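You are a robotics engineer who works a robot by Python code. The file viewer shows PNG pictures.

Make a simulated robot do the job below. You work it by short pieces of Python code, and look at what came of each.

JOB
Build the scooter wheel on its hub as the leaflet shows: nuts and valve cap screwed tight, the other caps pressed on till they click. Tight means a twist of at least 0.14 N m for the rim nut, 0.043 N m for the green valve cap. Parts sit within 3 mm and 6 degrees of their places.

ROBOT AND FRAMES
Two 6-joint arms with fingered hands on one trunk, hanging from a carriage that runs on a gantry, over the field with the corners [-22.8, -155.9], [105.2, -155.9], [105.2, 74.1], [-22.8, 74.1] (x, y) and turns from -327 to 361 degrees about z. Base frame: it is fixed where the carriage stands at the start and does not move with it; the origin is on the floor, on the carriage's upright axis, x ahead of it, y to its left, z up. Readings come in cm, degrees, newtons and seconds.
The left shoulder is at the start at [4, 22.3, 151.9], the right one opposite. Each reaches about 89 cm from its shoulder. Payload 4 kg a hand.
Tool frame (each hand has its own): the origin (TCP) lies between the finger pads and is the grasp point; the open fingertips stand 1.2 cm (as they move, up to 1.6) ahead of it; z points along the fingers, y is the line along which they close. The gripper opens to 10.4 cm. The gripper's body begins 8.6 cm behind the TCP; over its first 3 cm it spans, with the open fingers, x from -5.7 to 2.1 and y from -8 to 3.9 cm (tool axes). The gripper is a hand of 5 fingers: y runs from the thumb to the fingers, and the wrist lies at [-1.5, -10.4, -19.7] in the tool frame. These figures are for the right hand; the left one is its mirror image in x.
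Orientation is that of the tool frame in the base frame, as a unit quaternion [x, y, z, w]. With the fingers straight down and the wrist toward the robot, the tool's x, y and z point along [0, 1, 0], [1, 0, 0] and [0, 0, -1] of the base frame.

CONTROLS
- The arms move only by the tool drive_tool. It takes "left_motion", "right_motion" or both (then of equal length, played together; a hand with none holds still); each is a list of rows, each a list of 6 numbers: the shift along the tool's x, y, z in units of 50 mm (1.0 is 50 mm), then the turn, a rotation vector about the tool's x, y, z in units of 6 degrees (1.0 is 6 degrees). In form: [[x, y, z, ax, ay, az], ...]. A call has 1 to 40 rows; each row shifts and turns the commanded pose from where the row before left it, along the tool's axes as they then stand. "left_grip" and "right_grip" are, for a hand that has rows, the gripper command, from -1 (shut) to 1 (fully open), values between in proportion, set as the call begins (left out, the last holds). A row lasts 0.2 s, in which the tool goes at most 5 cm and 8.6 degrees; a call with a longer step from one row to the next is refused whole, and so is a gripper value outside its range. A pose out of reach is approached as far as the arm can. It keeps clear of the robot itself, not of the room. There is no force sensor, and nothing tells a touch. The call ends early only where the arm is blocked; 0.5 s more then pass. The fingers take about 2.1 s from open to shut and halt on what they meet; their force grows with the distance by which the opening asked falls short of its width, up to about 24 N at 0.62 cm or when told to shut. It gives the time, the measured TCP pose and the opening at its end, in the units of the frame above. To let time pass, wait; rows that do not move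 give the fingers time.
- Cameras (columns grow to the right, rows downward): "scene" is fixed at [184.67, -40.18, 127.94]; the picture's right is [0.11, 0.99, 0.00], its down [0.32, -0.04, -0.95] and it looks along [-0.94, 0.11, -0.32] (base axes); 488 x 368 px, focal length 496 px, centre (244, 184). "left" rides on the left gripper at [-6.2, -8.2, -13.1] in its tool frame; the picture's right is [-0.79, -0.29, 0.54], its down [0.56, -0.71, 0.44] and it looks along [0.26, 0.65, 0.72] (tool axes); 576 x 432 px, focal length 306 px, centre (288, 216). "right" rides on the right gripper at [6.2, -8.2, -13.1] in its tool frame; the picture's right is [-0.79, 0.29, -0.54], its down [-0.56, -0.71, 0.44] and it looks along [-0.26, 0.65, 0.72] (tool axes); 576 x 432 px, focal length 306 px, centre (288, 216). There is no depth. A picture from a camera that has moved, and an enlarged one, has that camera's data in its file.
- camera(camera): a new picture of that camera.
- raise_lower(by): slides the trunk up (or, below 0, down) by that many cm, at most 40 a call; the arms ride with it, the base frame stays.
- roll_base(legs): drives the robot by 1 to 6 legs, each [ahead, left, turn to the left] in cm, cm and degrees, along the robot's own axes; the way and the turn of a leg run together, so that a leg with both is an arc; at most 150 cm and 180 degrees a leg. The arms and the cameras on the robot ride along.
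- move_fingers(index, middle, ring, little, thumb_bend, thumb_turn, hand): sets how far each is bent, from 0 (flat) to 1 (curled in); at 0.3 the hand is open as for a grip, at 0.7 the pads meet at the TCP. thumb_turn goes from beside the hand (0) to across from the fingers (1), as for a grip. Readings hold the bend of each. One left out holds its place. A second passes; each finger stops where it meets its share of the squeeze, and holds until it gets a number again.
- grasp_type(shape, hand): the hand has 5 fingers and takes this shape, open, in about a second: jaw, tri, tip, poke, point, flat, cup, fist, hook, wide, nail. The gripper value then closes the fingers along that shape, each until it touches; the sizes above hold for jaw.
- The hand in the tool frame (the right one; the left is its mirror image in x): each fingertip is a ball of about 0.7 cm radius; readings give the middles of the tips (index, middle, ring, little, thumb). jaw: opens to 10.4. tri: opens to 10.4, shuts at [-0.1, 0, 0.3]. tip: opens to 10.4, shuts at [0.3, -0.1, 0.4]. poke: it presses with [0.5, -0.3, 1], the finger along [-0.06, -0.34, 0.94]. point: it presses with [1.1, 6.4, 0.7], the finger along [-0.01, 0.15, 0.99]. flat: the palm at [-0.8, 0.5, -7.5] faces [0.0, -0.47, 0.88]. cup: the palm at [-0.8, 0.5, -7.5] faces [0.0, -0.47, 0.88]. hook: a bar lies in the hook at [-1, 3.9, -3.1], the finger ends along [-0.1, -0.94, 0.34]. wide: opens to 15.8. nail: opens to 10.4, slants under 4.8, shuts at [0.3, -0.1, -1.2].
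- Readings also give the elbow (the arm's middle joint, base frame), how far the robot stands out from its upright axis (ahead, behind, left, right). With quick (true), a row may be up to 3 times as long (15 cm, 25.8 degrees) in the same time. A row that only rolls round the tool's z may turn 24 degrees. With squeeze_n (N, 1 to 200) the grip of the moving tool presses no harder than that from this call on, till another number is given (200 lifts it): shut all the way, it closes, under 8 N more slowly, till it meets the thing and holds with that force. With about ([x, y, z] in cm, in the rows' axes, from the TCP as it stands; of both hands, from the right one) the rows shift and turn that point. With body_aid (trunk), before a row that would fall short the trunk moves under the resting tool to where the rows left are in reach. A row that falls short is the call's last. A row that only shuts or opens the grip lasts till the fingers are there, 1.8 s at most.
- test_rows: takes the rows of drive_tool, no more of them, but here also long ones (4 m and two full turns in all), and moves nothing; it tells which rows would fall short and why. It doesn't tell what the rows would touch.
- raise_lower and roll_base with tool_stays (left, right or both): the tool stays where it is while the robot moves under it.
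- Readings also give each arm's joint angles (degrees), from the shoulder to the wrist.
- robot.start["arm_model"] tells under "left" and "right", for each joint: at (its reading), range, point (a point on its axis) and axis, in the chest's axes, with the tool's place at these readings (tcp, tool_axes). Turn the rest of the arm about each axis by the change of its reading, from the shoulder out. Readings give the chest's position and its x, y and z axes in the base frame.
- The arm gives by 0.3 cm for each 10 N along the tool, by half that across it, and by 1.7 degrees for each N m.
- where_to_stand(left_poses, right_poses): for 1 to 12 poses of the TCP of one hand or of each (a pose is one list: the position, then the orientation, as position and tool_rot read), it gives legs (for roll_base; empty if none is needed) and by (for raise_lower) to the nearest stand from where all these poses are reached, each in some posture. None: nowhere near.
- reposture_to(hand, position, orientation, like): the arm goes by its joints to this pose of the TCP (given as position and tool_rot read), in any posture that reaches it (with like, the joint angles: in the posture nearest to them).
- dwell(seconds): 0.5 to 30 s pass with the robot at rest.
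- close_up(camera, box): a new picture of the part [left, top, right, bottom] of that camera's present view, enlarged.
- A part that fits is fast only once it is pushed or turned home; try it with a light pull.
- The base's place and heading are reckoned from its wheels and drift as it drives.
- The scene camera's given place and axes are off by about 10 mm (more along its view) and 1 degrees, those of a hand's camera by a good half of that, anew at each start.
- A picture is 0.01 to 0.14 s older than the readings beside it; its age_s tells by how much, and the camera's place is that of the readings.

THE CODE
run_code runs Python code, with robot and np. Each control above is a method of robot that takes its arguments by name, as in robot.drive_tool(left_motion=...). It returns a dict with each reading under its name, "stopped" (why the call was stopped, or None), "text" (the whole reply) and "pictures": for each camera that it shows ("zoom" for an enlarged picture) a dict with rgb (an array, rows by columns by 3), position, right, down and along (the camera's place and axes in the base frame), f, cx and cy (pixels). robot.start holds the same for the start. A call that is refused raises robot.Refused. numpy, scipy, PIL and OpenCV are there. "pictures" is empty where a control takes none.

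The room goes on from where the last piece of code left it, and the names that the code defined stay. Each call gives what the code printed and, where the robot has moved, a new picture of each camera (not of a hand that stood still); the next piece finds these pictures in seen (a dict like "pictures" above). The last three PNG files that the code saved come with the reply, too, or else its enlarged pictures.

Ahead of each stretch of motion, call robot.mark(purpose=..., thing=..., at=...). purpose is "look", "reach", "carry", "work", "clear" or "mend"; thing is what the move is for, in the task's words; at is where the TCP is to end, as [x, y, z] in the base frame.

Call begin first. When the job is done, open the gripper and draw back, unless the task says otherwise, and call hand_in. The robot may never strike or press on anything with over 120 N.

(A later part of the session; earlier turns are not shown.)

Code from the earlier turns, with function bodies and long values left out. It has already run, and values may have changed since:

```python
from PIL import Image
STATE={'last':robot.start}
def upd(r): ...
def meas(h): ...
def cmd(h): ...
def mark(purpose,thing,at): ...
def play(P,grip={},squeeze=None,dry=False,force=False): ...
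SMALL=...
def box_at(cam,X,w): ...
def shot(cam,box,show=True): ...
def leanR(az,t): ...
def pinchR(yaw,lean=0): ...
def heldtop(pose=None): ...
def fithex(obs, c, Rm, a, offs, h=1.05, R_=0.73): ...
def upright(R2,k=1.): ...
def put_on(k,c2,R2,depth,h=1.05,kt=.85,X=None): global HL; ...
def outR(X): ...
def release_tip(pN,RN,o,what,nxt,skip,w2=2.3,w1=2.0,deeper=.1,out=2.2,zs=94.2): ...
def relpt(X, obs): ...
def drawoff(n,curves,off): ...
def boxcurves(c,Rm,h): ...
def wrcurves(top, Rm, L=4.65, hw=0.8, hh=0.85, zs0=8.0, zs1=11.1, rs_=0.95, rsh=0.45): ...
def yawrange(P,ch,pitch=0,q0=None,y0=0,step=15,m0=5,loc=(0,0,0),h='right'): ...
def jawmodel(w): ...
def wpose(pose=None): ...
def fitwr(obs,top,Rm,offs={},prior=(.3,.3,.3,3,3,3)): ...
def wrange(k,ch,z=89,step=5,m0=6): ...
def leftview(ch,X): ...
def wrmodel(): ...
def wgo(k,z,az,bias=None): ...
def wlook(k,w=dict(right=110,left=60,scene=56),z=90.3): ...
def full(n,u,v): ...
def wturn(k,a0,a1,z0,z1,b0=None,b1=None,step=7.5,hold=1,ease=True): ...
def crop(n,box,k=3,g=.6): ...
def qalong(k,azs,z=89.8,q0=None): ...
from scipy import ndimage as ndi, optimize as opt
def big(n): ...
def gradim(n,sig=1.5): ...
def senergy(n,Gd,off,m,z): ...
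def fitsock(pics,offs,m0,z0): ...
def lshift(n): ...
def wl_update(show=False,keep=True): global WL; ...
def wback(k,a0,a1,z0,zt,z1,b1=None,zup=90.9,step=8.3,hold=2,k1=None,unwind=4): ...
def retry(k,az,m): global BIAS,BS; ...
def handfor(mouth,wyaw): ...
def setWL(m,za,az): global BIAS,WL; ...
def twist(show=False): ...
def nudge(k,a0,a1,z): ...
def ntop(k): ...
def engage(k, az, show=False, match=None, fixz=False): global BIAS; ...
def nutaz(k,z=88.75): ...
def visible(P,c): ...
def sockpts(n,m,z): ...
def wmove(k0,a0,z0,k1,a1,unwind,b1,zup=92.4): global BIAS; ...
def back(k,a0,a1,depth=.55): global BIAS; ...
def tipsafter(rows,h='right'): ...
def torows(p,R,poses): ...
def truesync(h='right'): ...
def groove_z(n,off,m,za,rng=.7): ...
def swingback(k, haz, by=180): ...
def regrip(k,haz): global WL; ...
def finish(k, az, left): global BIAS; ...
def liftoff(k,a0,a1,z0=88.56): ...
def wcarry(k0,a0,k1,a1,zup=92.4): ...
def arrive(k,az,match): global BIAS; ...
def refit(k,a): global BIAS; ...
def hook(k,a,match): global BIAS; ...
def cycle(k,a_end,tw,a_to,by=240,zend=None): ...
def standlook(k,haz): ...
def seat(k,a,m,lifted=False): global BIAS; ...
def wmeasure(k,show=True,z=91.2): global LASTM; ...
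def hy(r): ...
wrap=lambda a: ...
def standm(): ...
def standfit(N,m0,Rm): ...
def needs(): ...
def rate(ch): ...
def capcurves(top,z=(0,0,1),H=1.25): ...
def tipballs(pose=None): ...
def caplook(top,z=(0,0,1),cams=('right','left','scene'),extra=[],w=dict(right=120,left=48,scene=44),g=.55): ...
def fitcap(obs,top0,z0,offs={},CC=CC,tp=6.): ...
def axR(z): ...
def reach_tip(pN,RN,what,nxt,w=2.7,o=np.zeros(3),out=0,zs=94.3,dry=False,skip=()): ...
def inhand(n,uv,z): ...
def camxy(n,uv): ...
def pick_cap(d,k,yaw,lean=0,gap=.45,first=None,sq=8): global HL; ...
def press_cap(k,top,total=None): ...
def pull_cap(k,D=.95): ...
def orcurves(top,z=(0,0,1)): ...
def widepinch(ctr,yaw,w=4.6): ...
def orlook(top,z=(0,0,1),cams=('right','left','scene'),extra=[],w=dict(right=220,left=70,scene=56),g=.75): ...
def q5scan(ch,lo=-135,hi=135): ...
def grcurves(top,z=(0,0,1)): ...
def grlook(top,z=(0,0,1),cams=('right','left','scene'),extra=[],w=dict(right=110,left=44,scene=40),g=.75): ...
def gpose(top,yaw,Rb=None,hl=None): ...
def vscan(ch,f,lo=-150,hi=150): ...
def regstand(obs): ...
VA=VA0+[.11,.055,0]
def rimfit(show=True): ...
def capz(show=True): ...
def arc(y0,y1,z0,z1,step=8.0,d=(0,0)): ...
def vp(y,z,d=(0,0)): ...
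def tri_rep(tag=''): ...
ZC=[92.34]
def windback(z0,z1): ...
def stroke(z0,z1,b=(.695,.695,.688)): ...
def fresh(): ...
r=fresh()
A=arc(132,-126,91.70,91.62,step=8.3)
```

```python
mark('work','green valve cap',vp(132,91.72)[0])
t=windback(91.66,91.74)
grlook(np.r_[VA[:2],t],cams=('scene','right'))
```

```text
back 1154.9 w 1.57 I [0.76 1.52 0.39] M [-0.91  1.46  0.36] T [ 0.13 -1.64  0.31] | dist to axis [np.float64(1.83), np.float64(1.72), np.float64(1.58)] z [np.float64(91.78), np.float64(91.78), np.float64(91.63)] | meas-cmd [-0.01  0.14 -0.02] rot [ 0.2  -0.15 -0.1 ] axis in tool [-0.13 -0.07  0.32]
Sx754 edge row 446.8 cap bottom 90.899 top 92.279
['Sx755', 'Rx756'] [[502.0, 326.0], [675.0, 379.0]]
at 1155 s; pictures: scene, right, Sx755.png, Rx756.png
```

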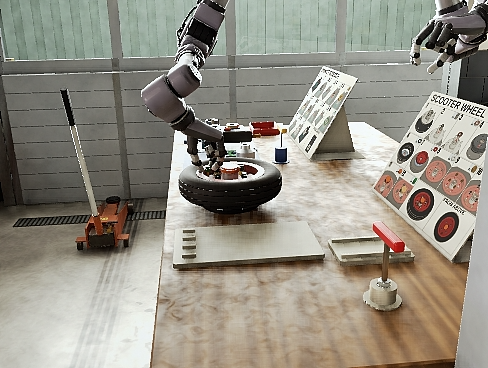

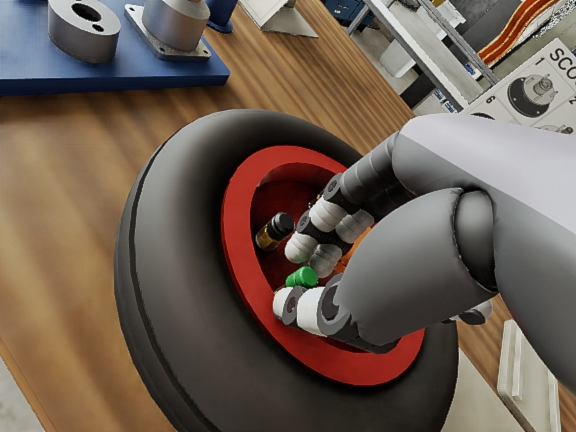

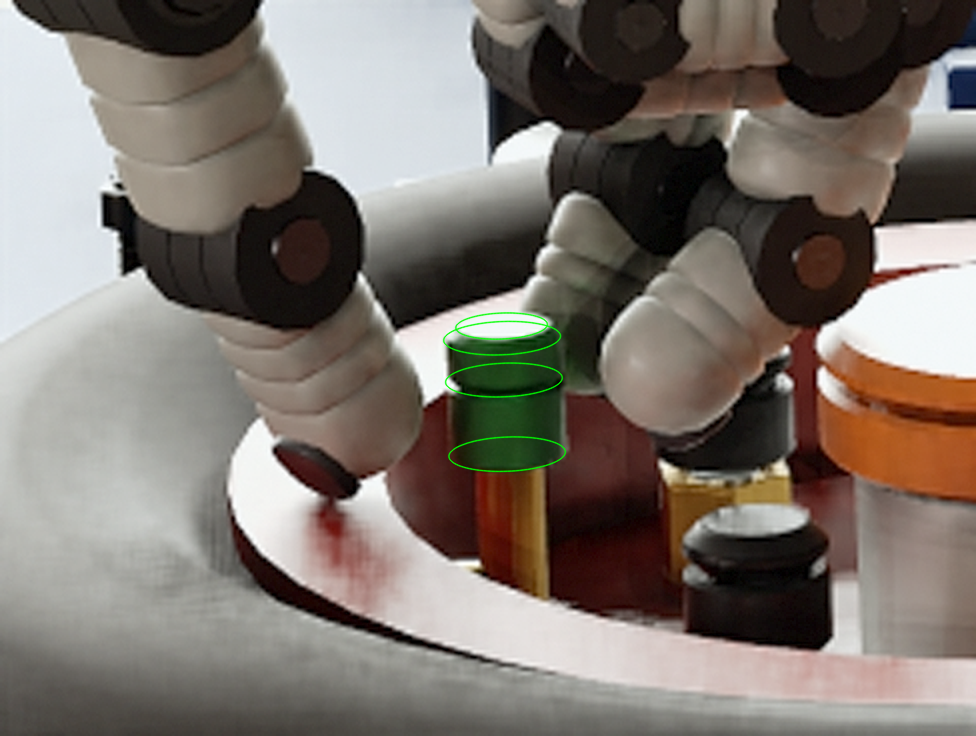

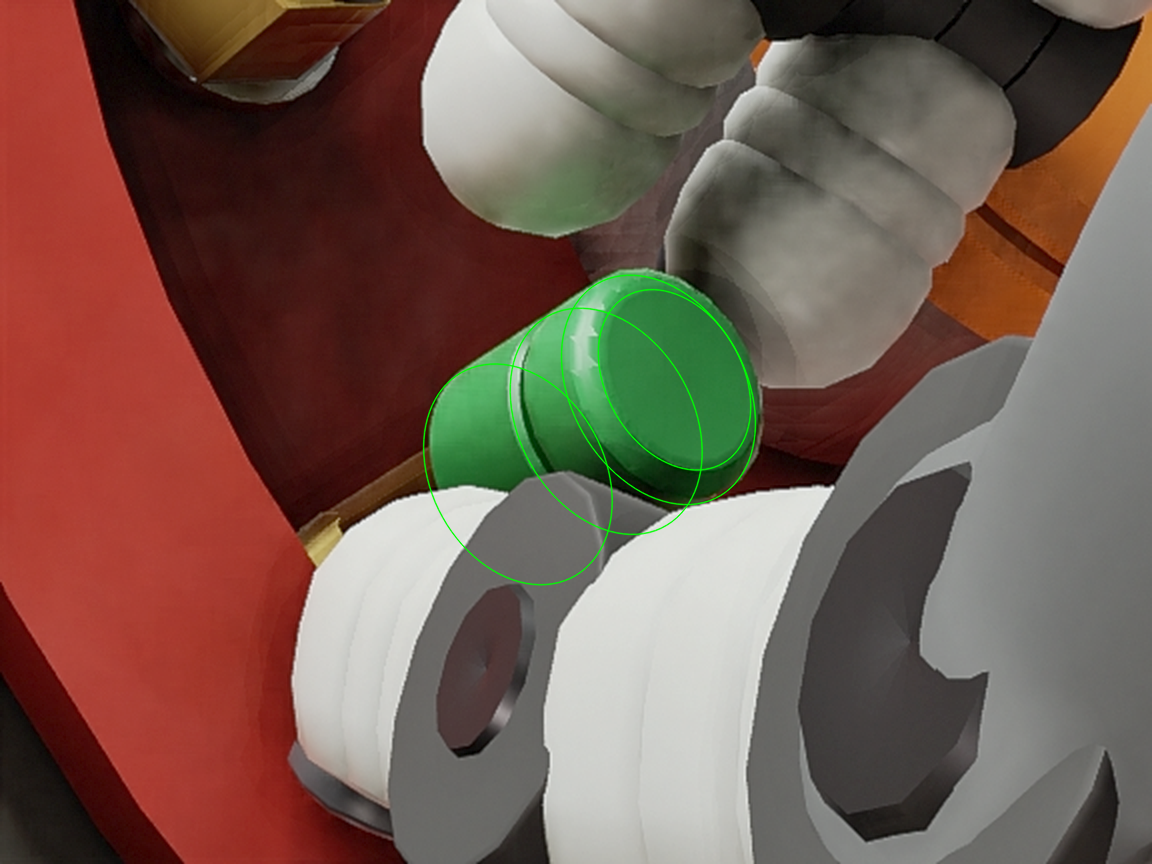

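```python
import linecache,re
ks=sorted([k for k in linecache.cache if re.fullmatch(r'code\d+',str(k))],key=lambda s:int(s[4:]))
print(len(ks),ks[:3],ks[-3:])
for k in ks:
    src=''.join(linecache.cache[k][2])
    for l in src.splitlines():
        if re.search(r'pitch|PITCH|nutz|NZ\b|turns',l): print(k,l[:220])
print({k:v for k,v in SMALL.items()})
```

```text
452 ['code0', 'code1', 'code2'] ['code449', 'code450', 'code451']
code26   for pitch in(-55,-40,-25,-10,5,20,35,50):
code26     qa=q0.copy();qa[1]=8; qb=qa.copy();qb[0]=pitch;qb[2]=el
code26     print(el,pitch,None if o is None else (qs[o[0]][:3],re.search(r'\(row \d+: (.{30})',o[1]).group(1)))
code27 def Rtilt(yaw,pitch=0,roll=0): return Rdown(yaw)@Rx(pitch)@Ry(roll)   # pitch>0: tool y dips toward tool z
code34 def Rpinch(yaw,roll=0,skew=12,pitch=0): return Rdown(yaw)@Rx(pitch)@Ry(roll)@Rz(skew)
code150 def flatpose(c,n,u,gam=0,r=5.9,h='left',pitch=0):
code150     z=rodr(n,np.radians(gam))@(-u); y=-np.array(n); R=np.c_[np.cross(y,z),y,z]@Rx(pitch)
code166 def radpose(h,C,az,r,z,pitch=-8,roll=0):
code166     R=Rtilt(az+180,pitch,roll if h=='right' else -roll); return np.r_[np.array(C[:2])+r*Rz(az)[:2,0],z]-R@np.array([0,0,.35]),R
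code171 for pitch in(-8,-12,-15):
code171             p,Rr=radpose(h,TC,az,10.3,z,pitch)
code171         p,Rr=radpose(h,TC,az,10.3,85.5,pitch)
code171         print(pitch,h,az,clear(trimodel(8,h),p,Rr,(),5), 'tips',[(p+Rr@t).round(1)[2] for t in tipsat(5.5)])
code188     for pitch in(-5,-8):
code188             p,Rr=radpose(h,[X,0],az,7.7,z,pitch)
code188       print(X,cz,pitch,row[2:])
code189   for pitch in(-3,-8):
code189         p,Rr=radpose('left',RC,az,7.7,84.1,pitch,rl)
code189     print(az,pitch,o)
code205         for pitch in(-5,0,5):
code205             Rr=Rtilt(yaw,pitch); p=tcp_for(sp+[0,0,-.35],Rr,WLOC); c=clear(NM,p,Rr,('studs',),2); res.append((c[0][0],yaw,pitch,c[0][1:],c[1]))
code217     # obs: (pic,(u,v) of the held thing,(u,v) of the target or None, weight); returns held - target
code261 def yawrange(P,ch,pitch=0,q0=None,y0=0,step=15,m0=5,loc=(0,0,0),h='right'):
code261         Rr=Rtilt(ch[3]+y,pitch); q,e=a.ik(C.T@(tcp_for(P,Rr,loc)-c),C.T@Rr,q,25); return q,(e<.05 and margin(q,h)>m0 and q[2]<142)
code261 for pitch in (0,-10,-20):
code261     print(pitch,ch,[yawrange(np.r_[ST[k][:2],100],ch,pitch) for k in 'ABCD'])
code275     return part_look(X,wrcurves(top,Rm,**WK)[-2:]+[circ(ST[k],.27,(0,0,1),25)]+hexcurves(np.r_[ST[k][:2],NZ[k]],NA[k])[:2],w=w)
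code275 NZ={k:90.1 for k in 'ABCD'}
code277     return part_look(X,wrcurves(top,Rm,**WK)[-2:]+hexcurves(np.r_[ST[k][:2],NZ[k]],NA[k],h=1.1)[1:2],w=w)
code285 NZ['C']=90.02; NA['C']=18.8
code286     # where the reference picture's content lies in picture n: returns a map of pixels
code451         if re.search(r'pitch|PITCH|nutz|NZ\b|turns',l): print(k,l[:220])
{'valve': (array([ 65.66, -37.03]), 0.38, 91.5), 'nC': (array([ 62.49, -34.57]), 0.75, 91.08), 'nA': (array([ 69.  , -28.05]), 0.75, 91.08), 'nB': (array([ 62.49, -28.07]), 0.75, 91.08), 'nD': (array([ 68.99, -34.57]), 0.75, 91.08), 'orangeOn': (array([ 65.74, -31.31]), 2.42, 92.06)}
at 1155 s; pictures: none, as the robot has not moved
```

```python
mark('work','green valve cap',vp(-126,91.64)[0])
play({'right':[vp(132,91.77)]},squeeze=12)
upd(robot.move_fingers(index=.70,middle=.70,thumb_bend=.692,hand='right'))
tri_rep('closed'); print(STATE['last']['right_bend']); capz(False)
r=STATE['last']; T=r['right_fingertips']
if T[0][1]<.3 or T[1][1]<.3 or np.linalg.norm(meas('right')[0]-cmd('right')[0])>.35: raise RuntimeError('bad grip')
play({'right':arc(132,-100,91.74,91.63,step=8.3)}); tri_rep('end'); print(STATE['last']['right_bend'])
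t=capz()
grlook(np.r_[VA[:2],t],cams=('right',))
```

```text
closed 1156.4 w 0.35 I [0.59 0.7  0.43] M [-0.98  0.79  0.57] T [ 0.32 -1.08  0.26] | dist to axis [np.float64(1.13), np.float64(1.25), np.float64(1.05)] z [np.float64(91.67), np.float64(91.51), np.float64(91.71)] | meas-cmd [-0.06  0.19 -0.06] rot [ 0.16 -0.04 -0.34] axis in tool [-0.16 -0.15  0.4 ]
[0.7, 0.69, 0.95, 0.96, 0.68, 1.0]
Sx757 edge row 447.0 cap bottom 90.896 top 92.276
end 1162.7 w 0.34 I [0.61 0.87 0.48] M [-0.96  0.77  0.43] T [ 0.3  -0.98  0.37] | dist to axis [np.float64(1.1), np.float64(0.99), np.float64(1.22)] z [np.float64(91.58), np.float64(91.58), np.float64(91.56)] | meas-cmd [0.04 0.08 0.02] rot [ 0.01 -0.4  -0.02] axis in tool [-0.2   0.14  0.42]
[0.69, 0.69, 0.95, 0.96, 0.7, 1.0]
Sx758 edge row 453.1 cap bottom 90.831 top 92.211
['Rx759'] [[661.0, 397.0]]
at 1163 s; pictures: scene, right, Sx758.png, Rx759.png
```

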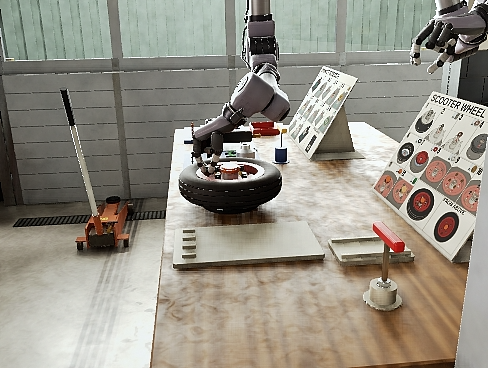

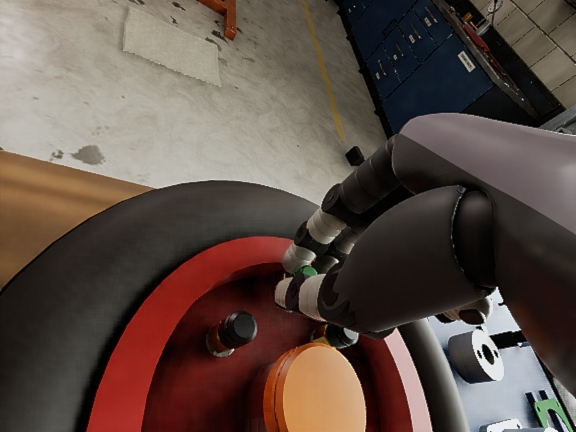

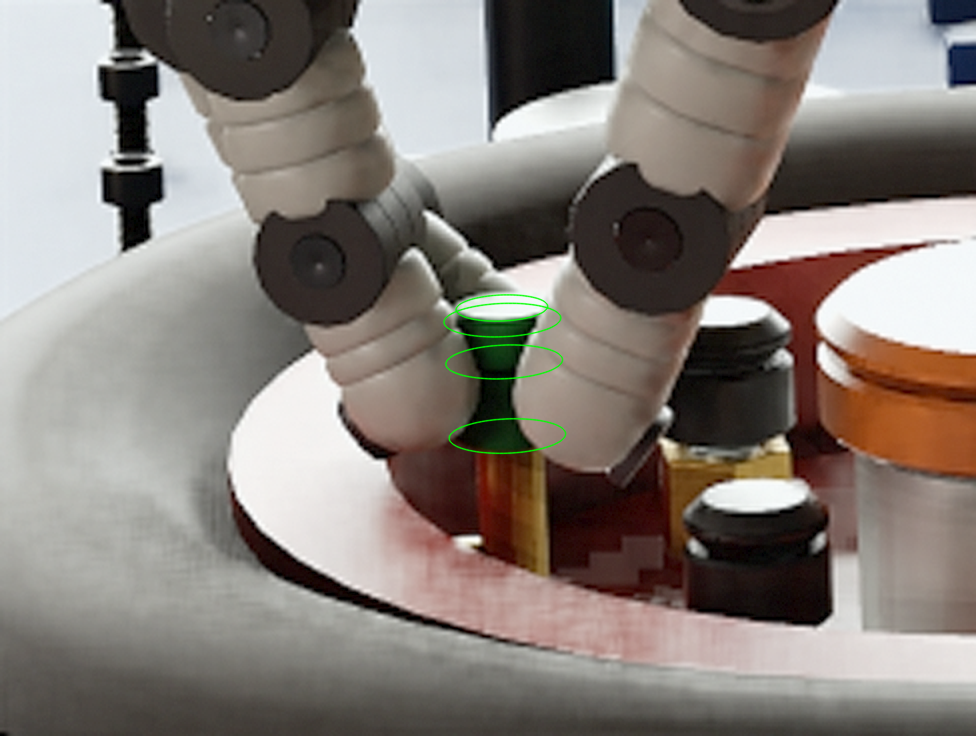

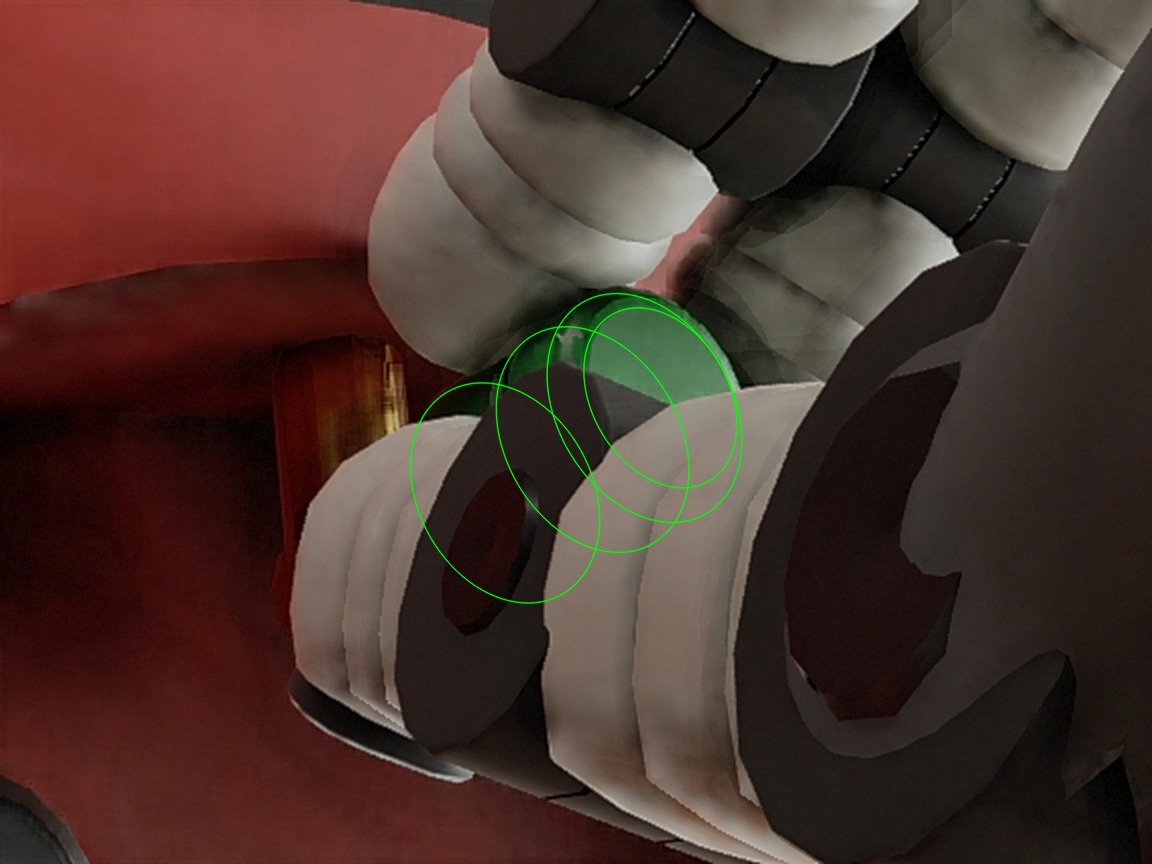

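```python
def windback(y0,z0,z1):
    upd(robot.move_fingers(index=.64,middle=.64,thumb_bend=.645,hand='right'))
    print('opened',end=' '); capz(False)
    play({'right':arc(y0,132,z0,z1,step=8.3)})
    tri_rep('back'); t=capz(False); ZC.append(t); return t
def close3(b):
    upd(robot.move_fingers(index=b[0],middle=b[1],thumb_bend=b[2],hand='right'))
    tri_rep('closed'); print(STATE['last']['right_bend']); capz(False)
    T=STATE['last']['right_fingertips']
    if T[0][1]<.3 or T[1][1]<.3 or np.linalg.norm(meas('right')[0]-cmd('right')[0])>.35: raise RuntimeError('bad grip')
mark('work','green valve cap',vp(-100,91.62)[0])
windback(-100,91.66,91.76)
close3((.70,.70,.692))
play({'right':arc(132,-100,91.72,91.62,step=8.3)}); tri_rep('end'); print(STATE['last']['right_bend'])
t=capz()
grlook(np.r_[VA[:2],t],cams=('right',))
```

```text
opened Sx760 edge row 450.9 cap bottom 90.855 top 92.235
back 1170.6 w 1.6 I [0.72 1.5  0.35] M [-1.04  1.53  0.42] T [ 0.16 -1.61  0.39] | dist to axis [np.float64(1.73), np.float64(1.79), np.float64(1.62)] z [np.float64(91.88), np.float64(91.78), np.float64(91.62)] | meas-cmd [0.02 0.08 0.02] rot [ 0.05 -0.07 -0.23] axis in tool [-0.13 -0.01  0.35]
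Sx761 edge row 450.9 cap bottom 90.854 top 92.234
closed 1171.9 w 0.35 I [0.58 0.77 0.49] M [-0.93  0.79  0.43] T [ 0.33 -1.    0.3 ] | dist to axis [np.float64(1.06), np.float64(1.16), np.float64(1.07)] z [np.float64(91.66), np.float64(91.69), np.float64(91.72)] | meas-cmd [ 0.04  0.11 -0.01] rot [ 0.05 -0.06 -0.34] axis in tool [-0.1  -0.03  0.39]
[0.68, 0.7, 0.95, 0.96, 0.69, 1.0]
Sx762 edge row 451.1 cap bottom 90.853 top 92.233
end 1178.3 w 0.5 I [0.63 0.77 0.45] M [-0.93  0.79  0.43] T [ 0.23 -1.14  0.31] | dist to axis [np.float64(1.04), np.float64(1.14), np.float64(1.2)] z [np.float64(91.64), np.float64(91.63), np.float64(91.64)] | meas-cmd [-0.11  0.02  0.07] rot [-0.25  0.01  0.08] axis in tool [-0.09  0.02  0.39]
[0.69, 0.7, 0.95, 0.96, 0.69, 1.0]
Sx763 edge row 455.8 cap bottom 90.802 top 92.182
['Rx764'] [[669.0, 384.0]]
at 1179 s; pictures: scene, Sx763.png, Rx764.png
```

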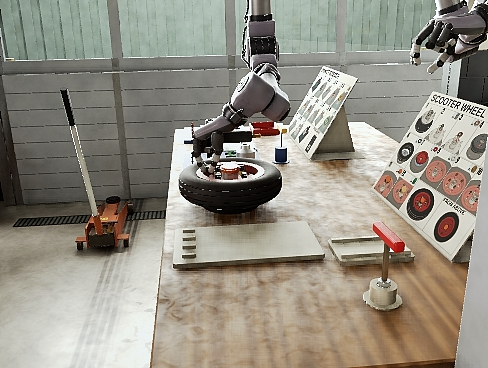

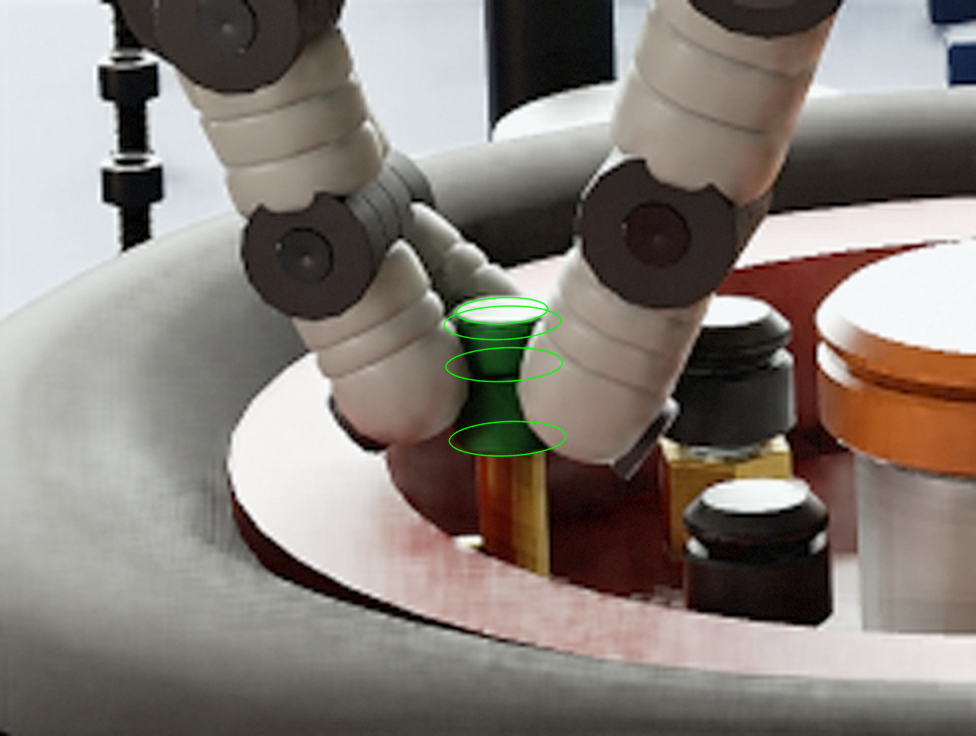

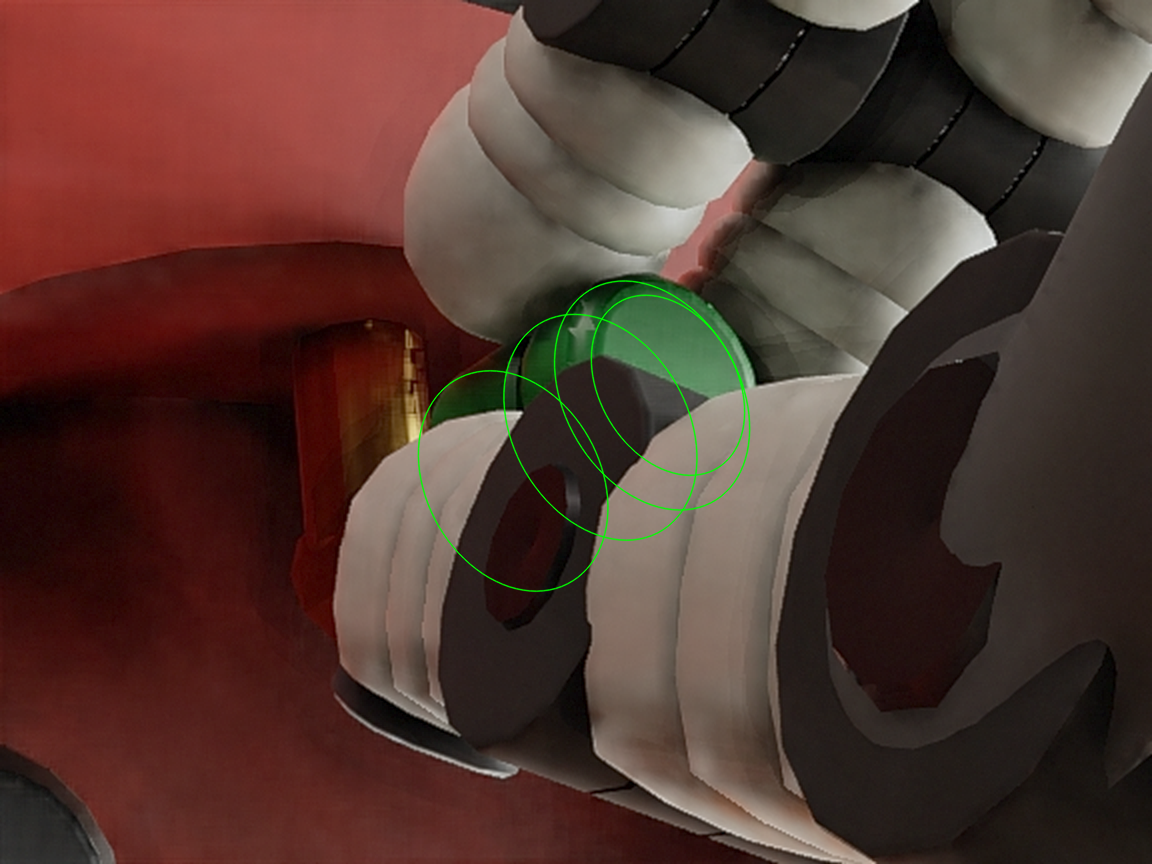

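```python
mark('work','green valve cap',vp(-100,91.6)[0])
windback(-100,91.66,91.75)
close3((.70,.70,.692))
play({'right':arc(132,-100,91.70,91.60,step=8.3)}); tri_rep('end'); print(STATE['last']['right_bend'])
t=capz()
```

```text
opened Sx765 edge row 454.5 cap bottom 90.816 top 92.196
back 1186.8 w 1.61 I [0.7  1.51 0.38] M [-0.99  1.53  0.36] T [ 0.06 -1.65  0.32] | dist to axis [np.float64(1.74), np.float64(1.72), np.float64(1.67)] z [np.float64(91.87), np.float64(91.86), np.float64(91.69)] | meas-cmd [-0.02  0.04  0.04] rot [ 0.25  0.1  -0.34] axis in tool [-0.19  0.01  0.32]
Sx766 edge row 454.4 cap bottom 90.817 top 92.197
closed 1188.0 w 0.46 I [0.51 0.82 0.5 ] M [-1.02  0.83  0.43] T [ 0.23 -1.09  0.37] | dist to axis [np.float64(1.11), np.float64(1.22), np.float64(1.12)] z [np.float64(91.72), np.float64(91.76), np.float64(91.71)] | meas-cmd [-0.03  0.09  0.07] rot [ 0.11  0.19 -0.33] axis in tool [-0.18 -0.05  0.42]
[0.68, 0.69, 0.95, 0.96, 0.7, 1.0]
Sx767 edge row 454.3 cap bottom 90.818 top 92.198
end 1194.4 w 0.45 I [0.64 0.76 0.48] M [-1.02  0.83  0.38] T [ 0.23 -1.09  0.37] | dist to axis [np.float64(1.08), np.float64(1.09), np.float64(1.26)] z [np.float64(91.66), np.float64(91.73), np.float64(91.64)] | meas-cmd [0.03 0.04 0.14] rot [-0.08 -0.26 -0.02] axis in tool [-0.21  0.1   0.4 ]
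[0.7, 0.69, 0.95, 0.96, 0.69, 1.0]
Sx768 edge row 460.7 cap bottom 90.749 top 92.129
at 1194 s; pictures: scene, Sx768.png
```

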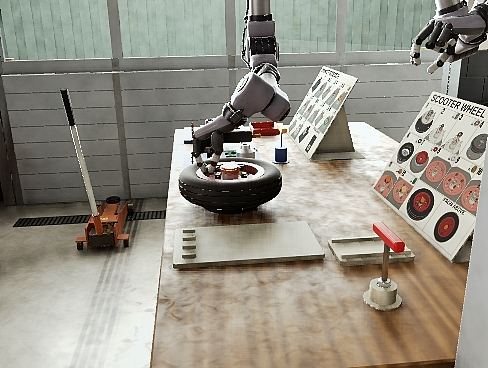

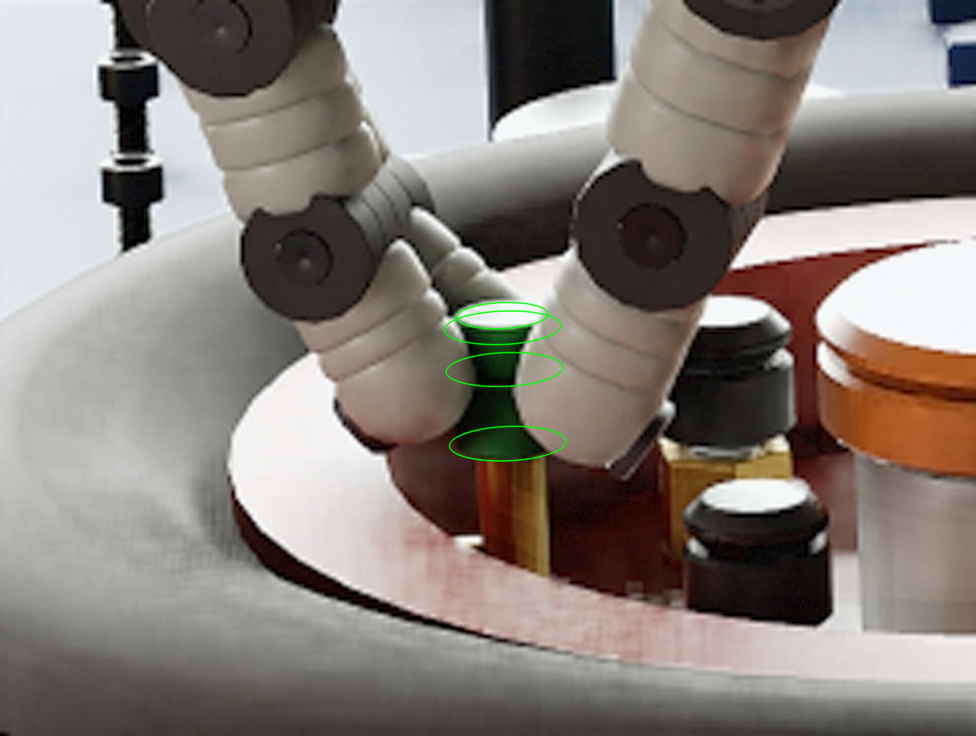

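```python
mark('work','green valve cap',vp(-100,91.6)[0])
windback(-100,91.66,91.72)
close3((.70,.70,.692))
play({'right':arc(132,-100,91.67,91.60,step=8.3)}); tri_rep('end'); print(STATE['last']['right_bend'])
t=capz()
```

```text
opened Sx769 edge row 458.6 cap bottom 90.771 top 92.151
back 1202.3 w 1.59 I [0.61 1.44 0.44] M [-1.04  1.52  0.43] T [ 0.09 -1.49  0.33] | dist to axis [np.float64(1.51), np.float64(1.58), np.float64(1.69)] z [np.float64(91.7), np.float64(91.69), np.float64(91.61)] | meas-cmd [ 0.04 -0.12 -0.02] rot [ 0.05 -0.07 -0.23] axis in tool [-0.21  0.18  0.38]
Sx770 edge row 458.7 cap bottom 90.771 top 92.151
closed 1203.5 w 0.45 I [0.6  0.73 0.42] M [-0.99  0.8   0.47] T [ 0.22 -1.1   0.22] | dist to axis [np.float64(1.13), np.float64(1.12), np.float64(1.17)] z [np.float64(91.83), np.float64(91.76), np.float64(91.9)] | meas-cmd [-0.08  0.05  0.14] rot [ 0.05 -0.06 -0.34] axis in tool [-0.24 -0.03  0.36]
[0.68, 0.68, 0.95, 0.96, 0.69, 1.0]
Sx771 edge row 458.9 cap bottom 90.769 top 92.149
end 1209.9 w 0.38 I [0.6  0.73 0.42] M [-1.01  0.89  0.39] T [ 0.22 -1.12  0.42] | dist to axis [np.float64(0.98), np.float64(1.06), np.float64(1.38)] z [np.float64(91.65), np.float64(91.67), np.float64(91.52)] | meas-cmd [0.09 0.12 0.08] rot [ 0.11  0.05 -0.03] axis in tool [-0.22  0.19  0.41]
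[0.69, 0.69, 0.95, 0.96, 0.69, 1.0]
Sx772 edge row 465.1 cap bottom 90.701 top 92.081
at 1210 s; pictures: scene, Sx772.png
```

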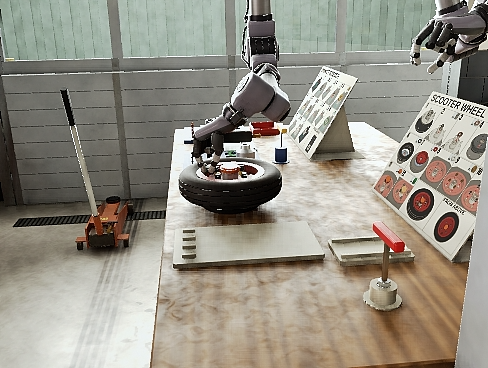

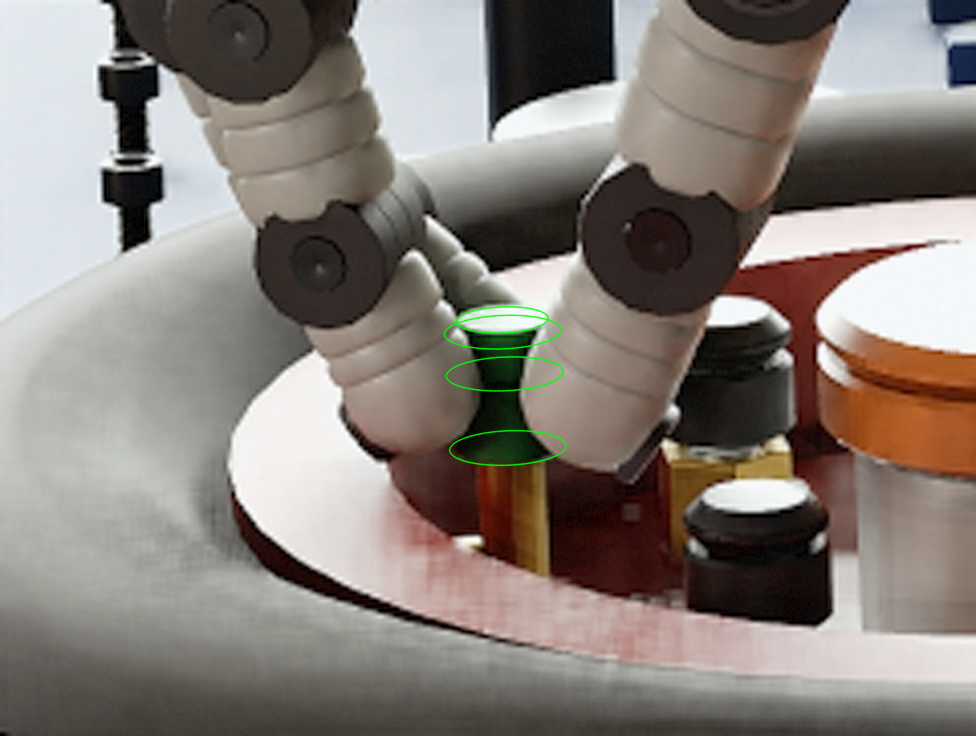

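```python
mark('work','green valve cap',vp(-100,91.6)[0])
windback(-100,91.66,91.71)
close3((.70,.70,.692))
play({'right':arc(132,-100,91.63,91.58,step=8.3)}); tri_rep('end'); print(STATE['last']['right_bend'])
t=capz()
```

```text
opened Sx773 edge row 463.3 cap bottom 90.722 top 92.102
back 1217.7 w 1.88 I [0.68 1.75 0.66] M [-1.01  1.49  0.45] T [ 0.   -1.56  0.23] | dist to axis [np.float64(1.98), np.float64(1.66), np.float64(1.6)] z [np.float64(91.57), np.float64(91.73), np.float64(91.78)] | meas-cmd [-0.07  0.01  0.06] rot [-0.14 -0.23 -0.23] axis in tool [-0.25  0.01  0.41]
Sx774 edge row 463.2 cap bottom 90.722 top 92.102
closed 1218.9 w 0.35 I [0.62 0.76 0.44] M [-1.01  0.85  0.51] T [ 0.24 -1.01  0.37] | dist to axis [np.float64(1.09), np.float64(1.1), np.float64(1.18)] z [np.float64(91.76), np.float64(91.67), np.float64(91.71)] | meas-cmd [-0.02 -0.04  0.1 ] rot [-0.17 -0.12 -0.34] axis in tool [-0.23  0.08  0.43]
[0.68, 0.68, 0.95, 0.96, 0.7, 1.0]
Sx775 edge row 463.1 cap bottom 90.723 top 92.103
end 1225.3 w 0.39 I [0.64 0.81 0.36] M [-1.01  0.68  0.42] T [ 0.07 -1.11  0.37] | dist to axis [np.float64(1.01), np.float64(0.94), np.float64(1.36)] z [np.float64(91.62), np.float64(91.51), np.float64(91.46)] | meas-cmd [ 0.08  0.17 -0.01] rot [-0.19 -0.25 -0.25] axis in tool [-0.19  0.23  0.39]
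[0.69, 0.7, 0.95, 0.96, 0.69, 1.0]
Sx776 edge row 464.4 cap bottom 90.709 top 92.089
at 1225 s; pictures: scene, Sx776.png
```

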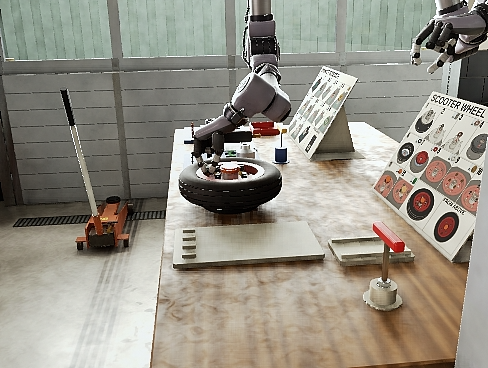

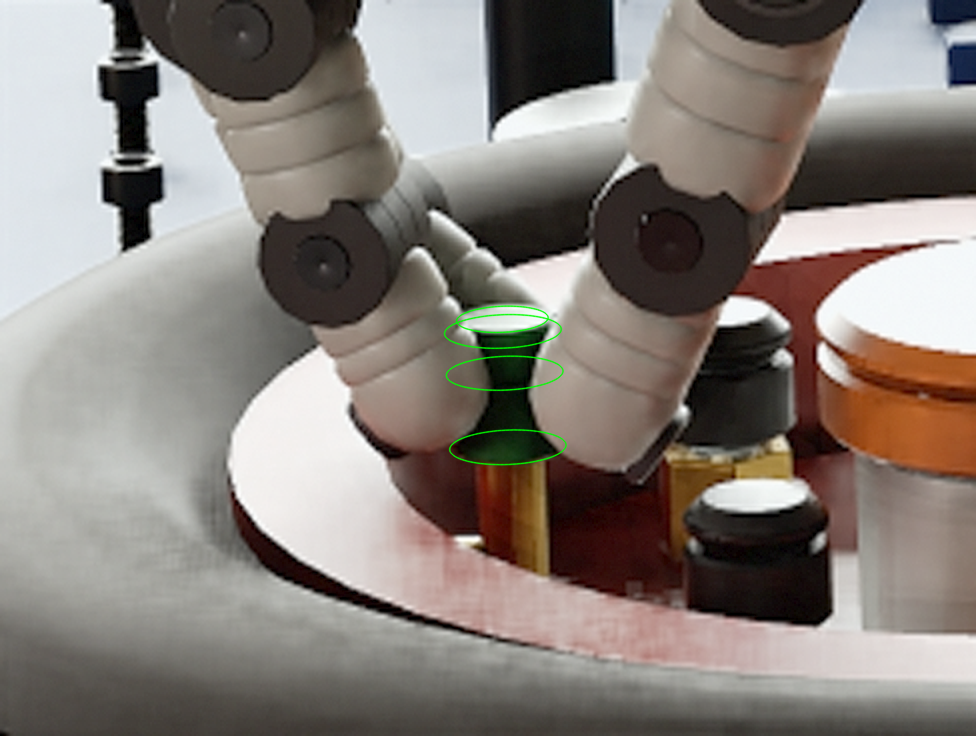

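```python
mark('work','green valve cap',vp(20,91.6)[0])
upd(robot.move_fingers(index=.64,middle=.64,thumb_bend=.645,hand='right'))
print('opened',end=' '); capz(False)
play({'right':arc(-100,132,91.66,91.71,step=8.3)},squeeze=16)
tri_rep('back'); capz(False)
close3((.703,.703,.70))
play({'right':arc(132,70,91.63,91.58,step=8.3)}); tri_rep('70'); print(STATE['last']['right_bend'])
grlook(np.r_[VA[:2],92.1],cams=('right','scene','left'))
```

```text
opened Sx777 edge row 463.3 cap bottom 90.721 top 92.101
back 1233.1 w 1.61 I [0.68 1.51 0.42] M [-0.97  1.54  0.4 ] T [-0.01 -1.49  0.28] | dist to axis [np.float64(1.64), np.float64(1.82), np.float64(1.5)] z [np.float64(91.7), np.float64(91.69), np.float64(91.63)] | meas-cmd [ 0.16  0.13 -0.04] rot [-0.08  0.02 -0.22] axis in tool [0.01 0.01 0.34]
Sx778 edge row 463.2 cap bottom 90.722 top 92.102
closed 1234.2 w 0.31 I [0.57 0.73 0.39] M [-1.    0.73  0.45] T [ 0.14 -1.03  0.34] | dist to axis [np.float64(0.92), np.float64(1.01), np.float64(1.24)] z [np.float64(91.95), np.float64(91.86), np.float64(91.88)] | meas-cmd [ 0.08 -0.09  0.24] rot [-0.17 -0.12 -0.22] axis in tool [-0.16  0.17  0.39]
[0.69, 0.7, 0.95, 0.96, 0.69, 1.0]
Sx779 edge row 463.2 cap bottom 90.722 top 92.102
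70 1236.7 w 0.36 I [0.65 0.8  0.46] M [-1.    0.73  0.45] T [ 0.14 -1.03  0.34] | dist to axis [np.float64(1.11), np.float64(1.2), np.float64(1.02)] z [np.float64(91.67), np.float64(91.65), np.float64(91.66)] | meas-cmd [0.14 0.   0.15] rot [0.03 0.04 0.12] axis in tool [-0.07 -0.04  0.4 ]
[0.69, 0.7, 0.95, 0.96, 0.69, 1.0]
['Rx780', 'Sx781', 'Lx782'] [[654.0, 374.0], [502.0, 318.0], [482.0, 440.0]]
at 1237 s; pictures: scene, right, Rx780.png, Sx781.png, Lx782.png
```

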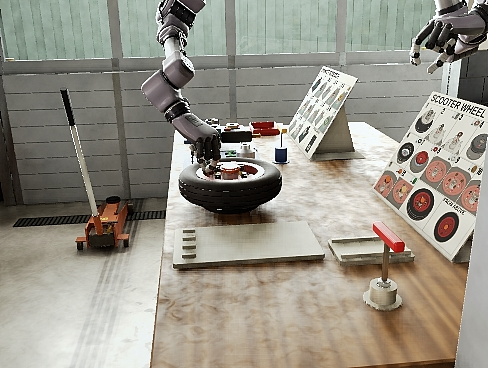

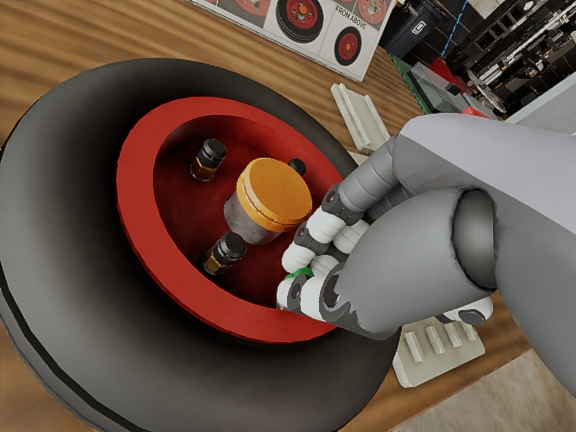

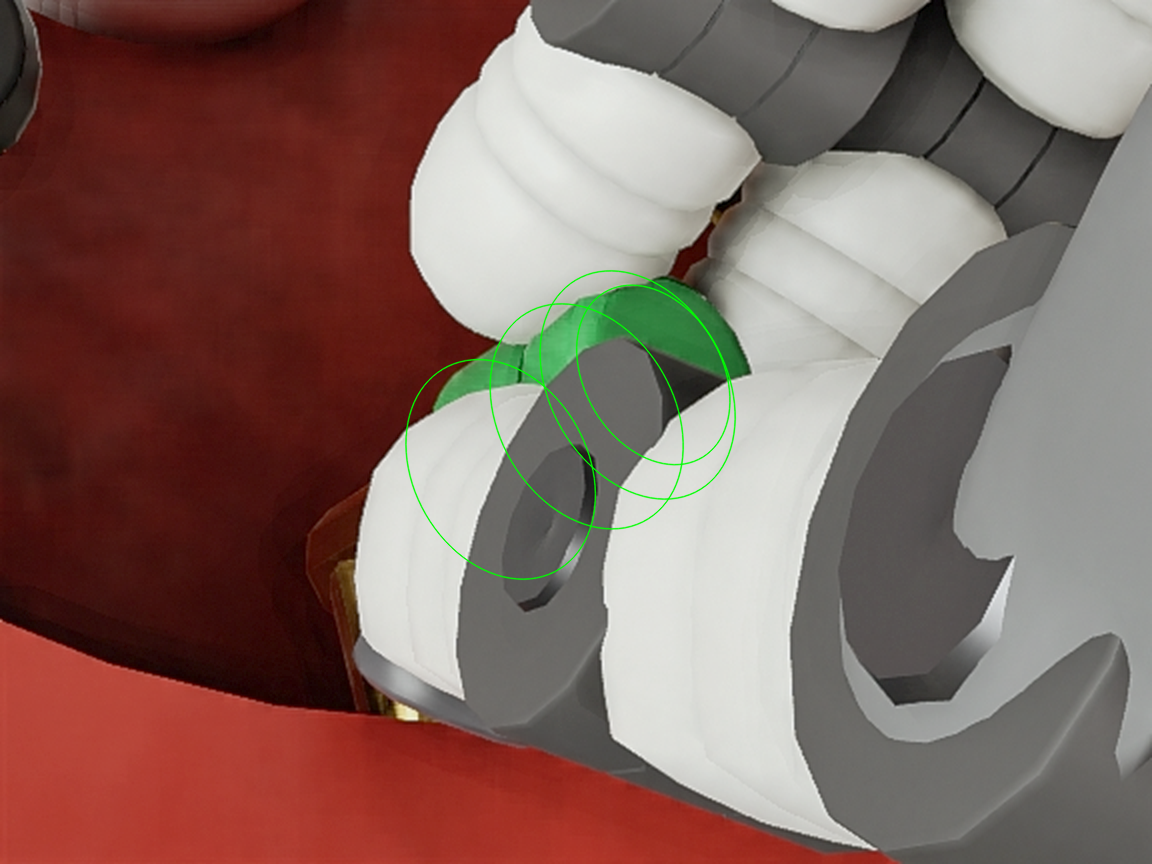

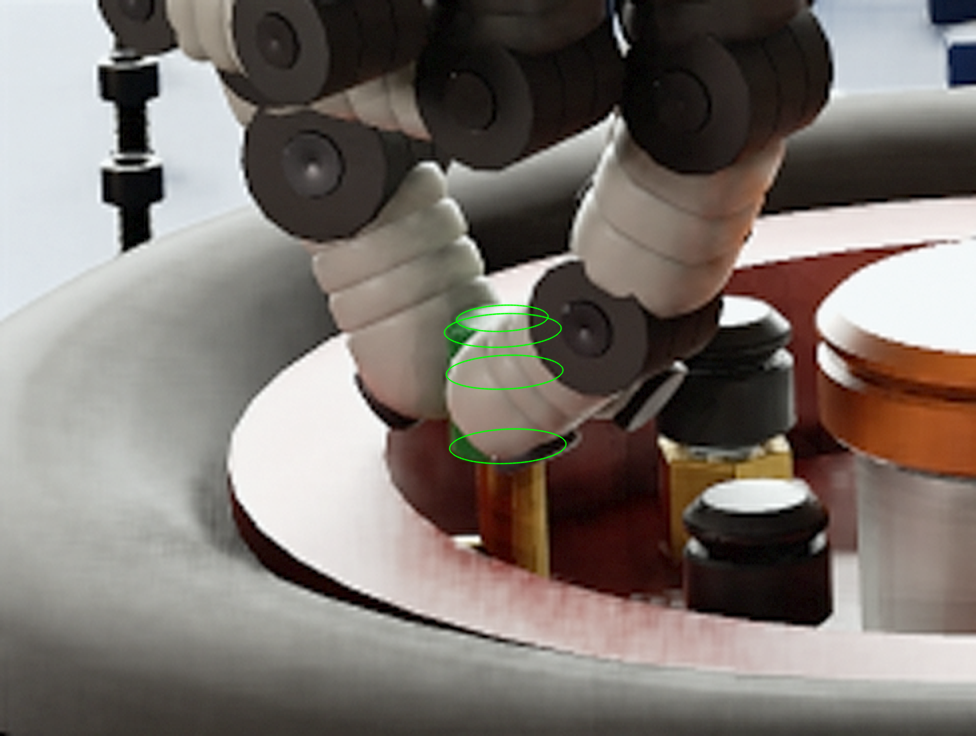

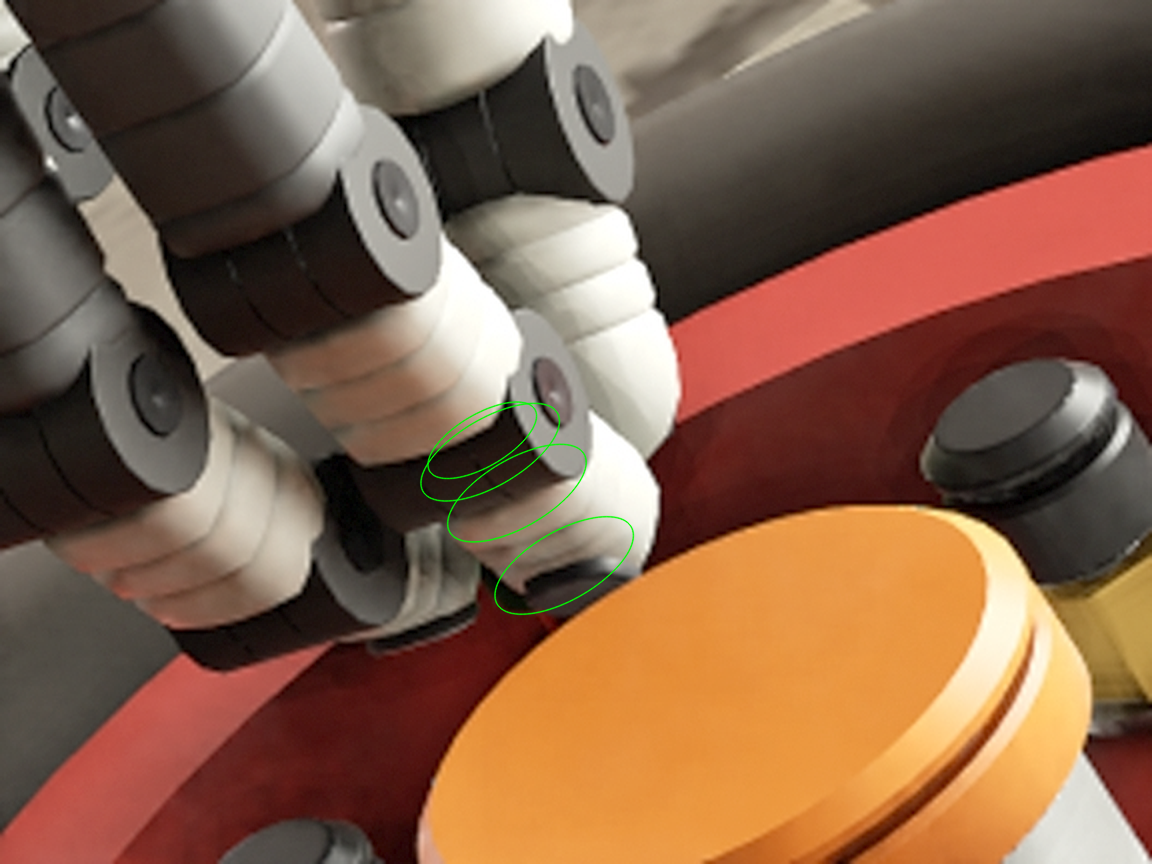

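```python
def facet(show=True,w=56):
    n=shot('right',box_at('right',np.r_[VA[:2],91.9],w),False)
    if show: enh(n)
    return n
def enh(n,sig=14,gain=9):
    im=big(n).astype(float); g=np.log(im[:,:,1]+8); hp=ndi.gaussian_filter(g,1.5)-ndi.gaussian_filter(g,sig)
    out=np.clip(128+gain*128*hp,0,255).astype(np.uint8); Image.fromarray(out).save('E'+n+'.png')
F=[facet()]
# scene pictures with the fingers open at the same pose
ims=[big(n)[280:480,420:590] for n in('Sx761','Sx766','Sx770','Sx774','Sx778')]
row=np.hstack([np.clip(255*(i/255.)**.5,0,255).astype(np.uint8) for i in ims])
Image.fromarray(row).resize((row.shape[1]*3//2,row.shape[0]*3//2),Image.LANCZOS).save('rowS.png')
enh('Rx756')
```

```text
at 1238 s; pictures: ERx783.png, rowS.png, ERx756.png
```

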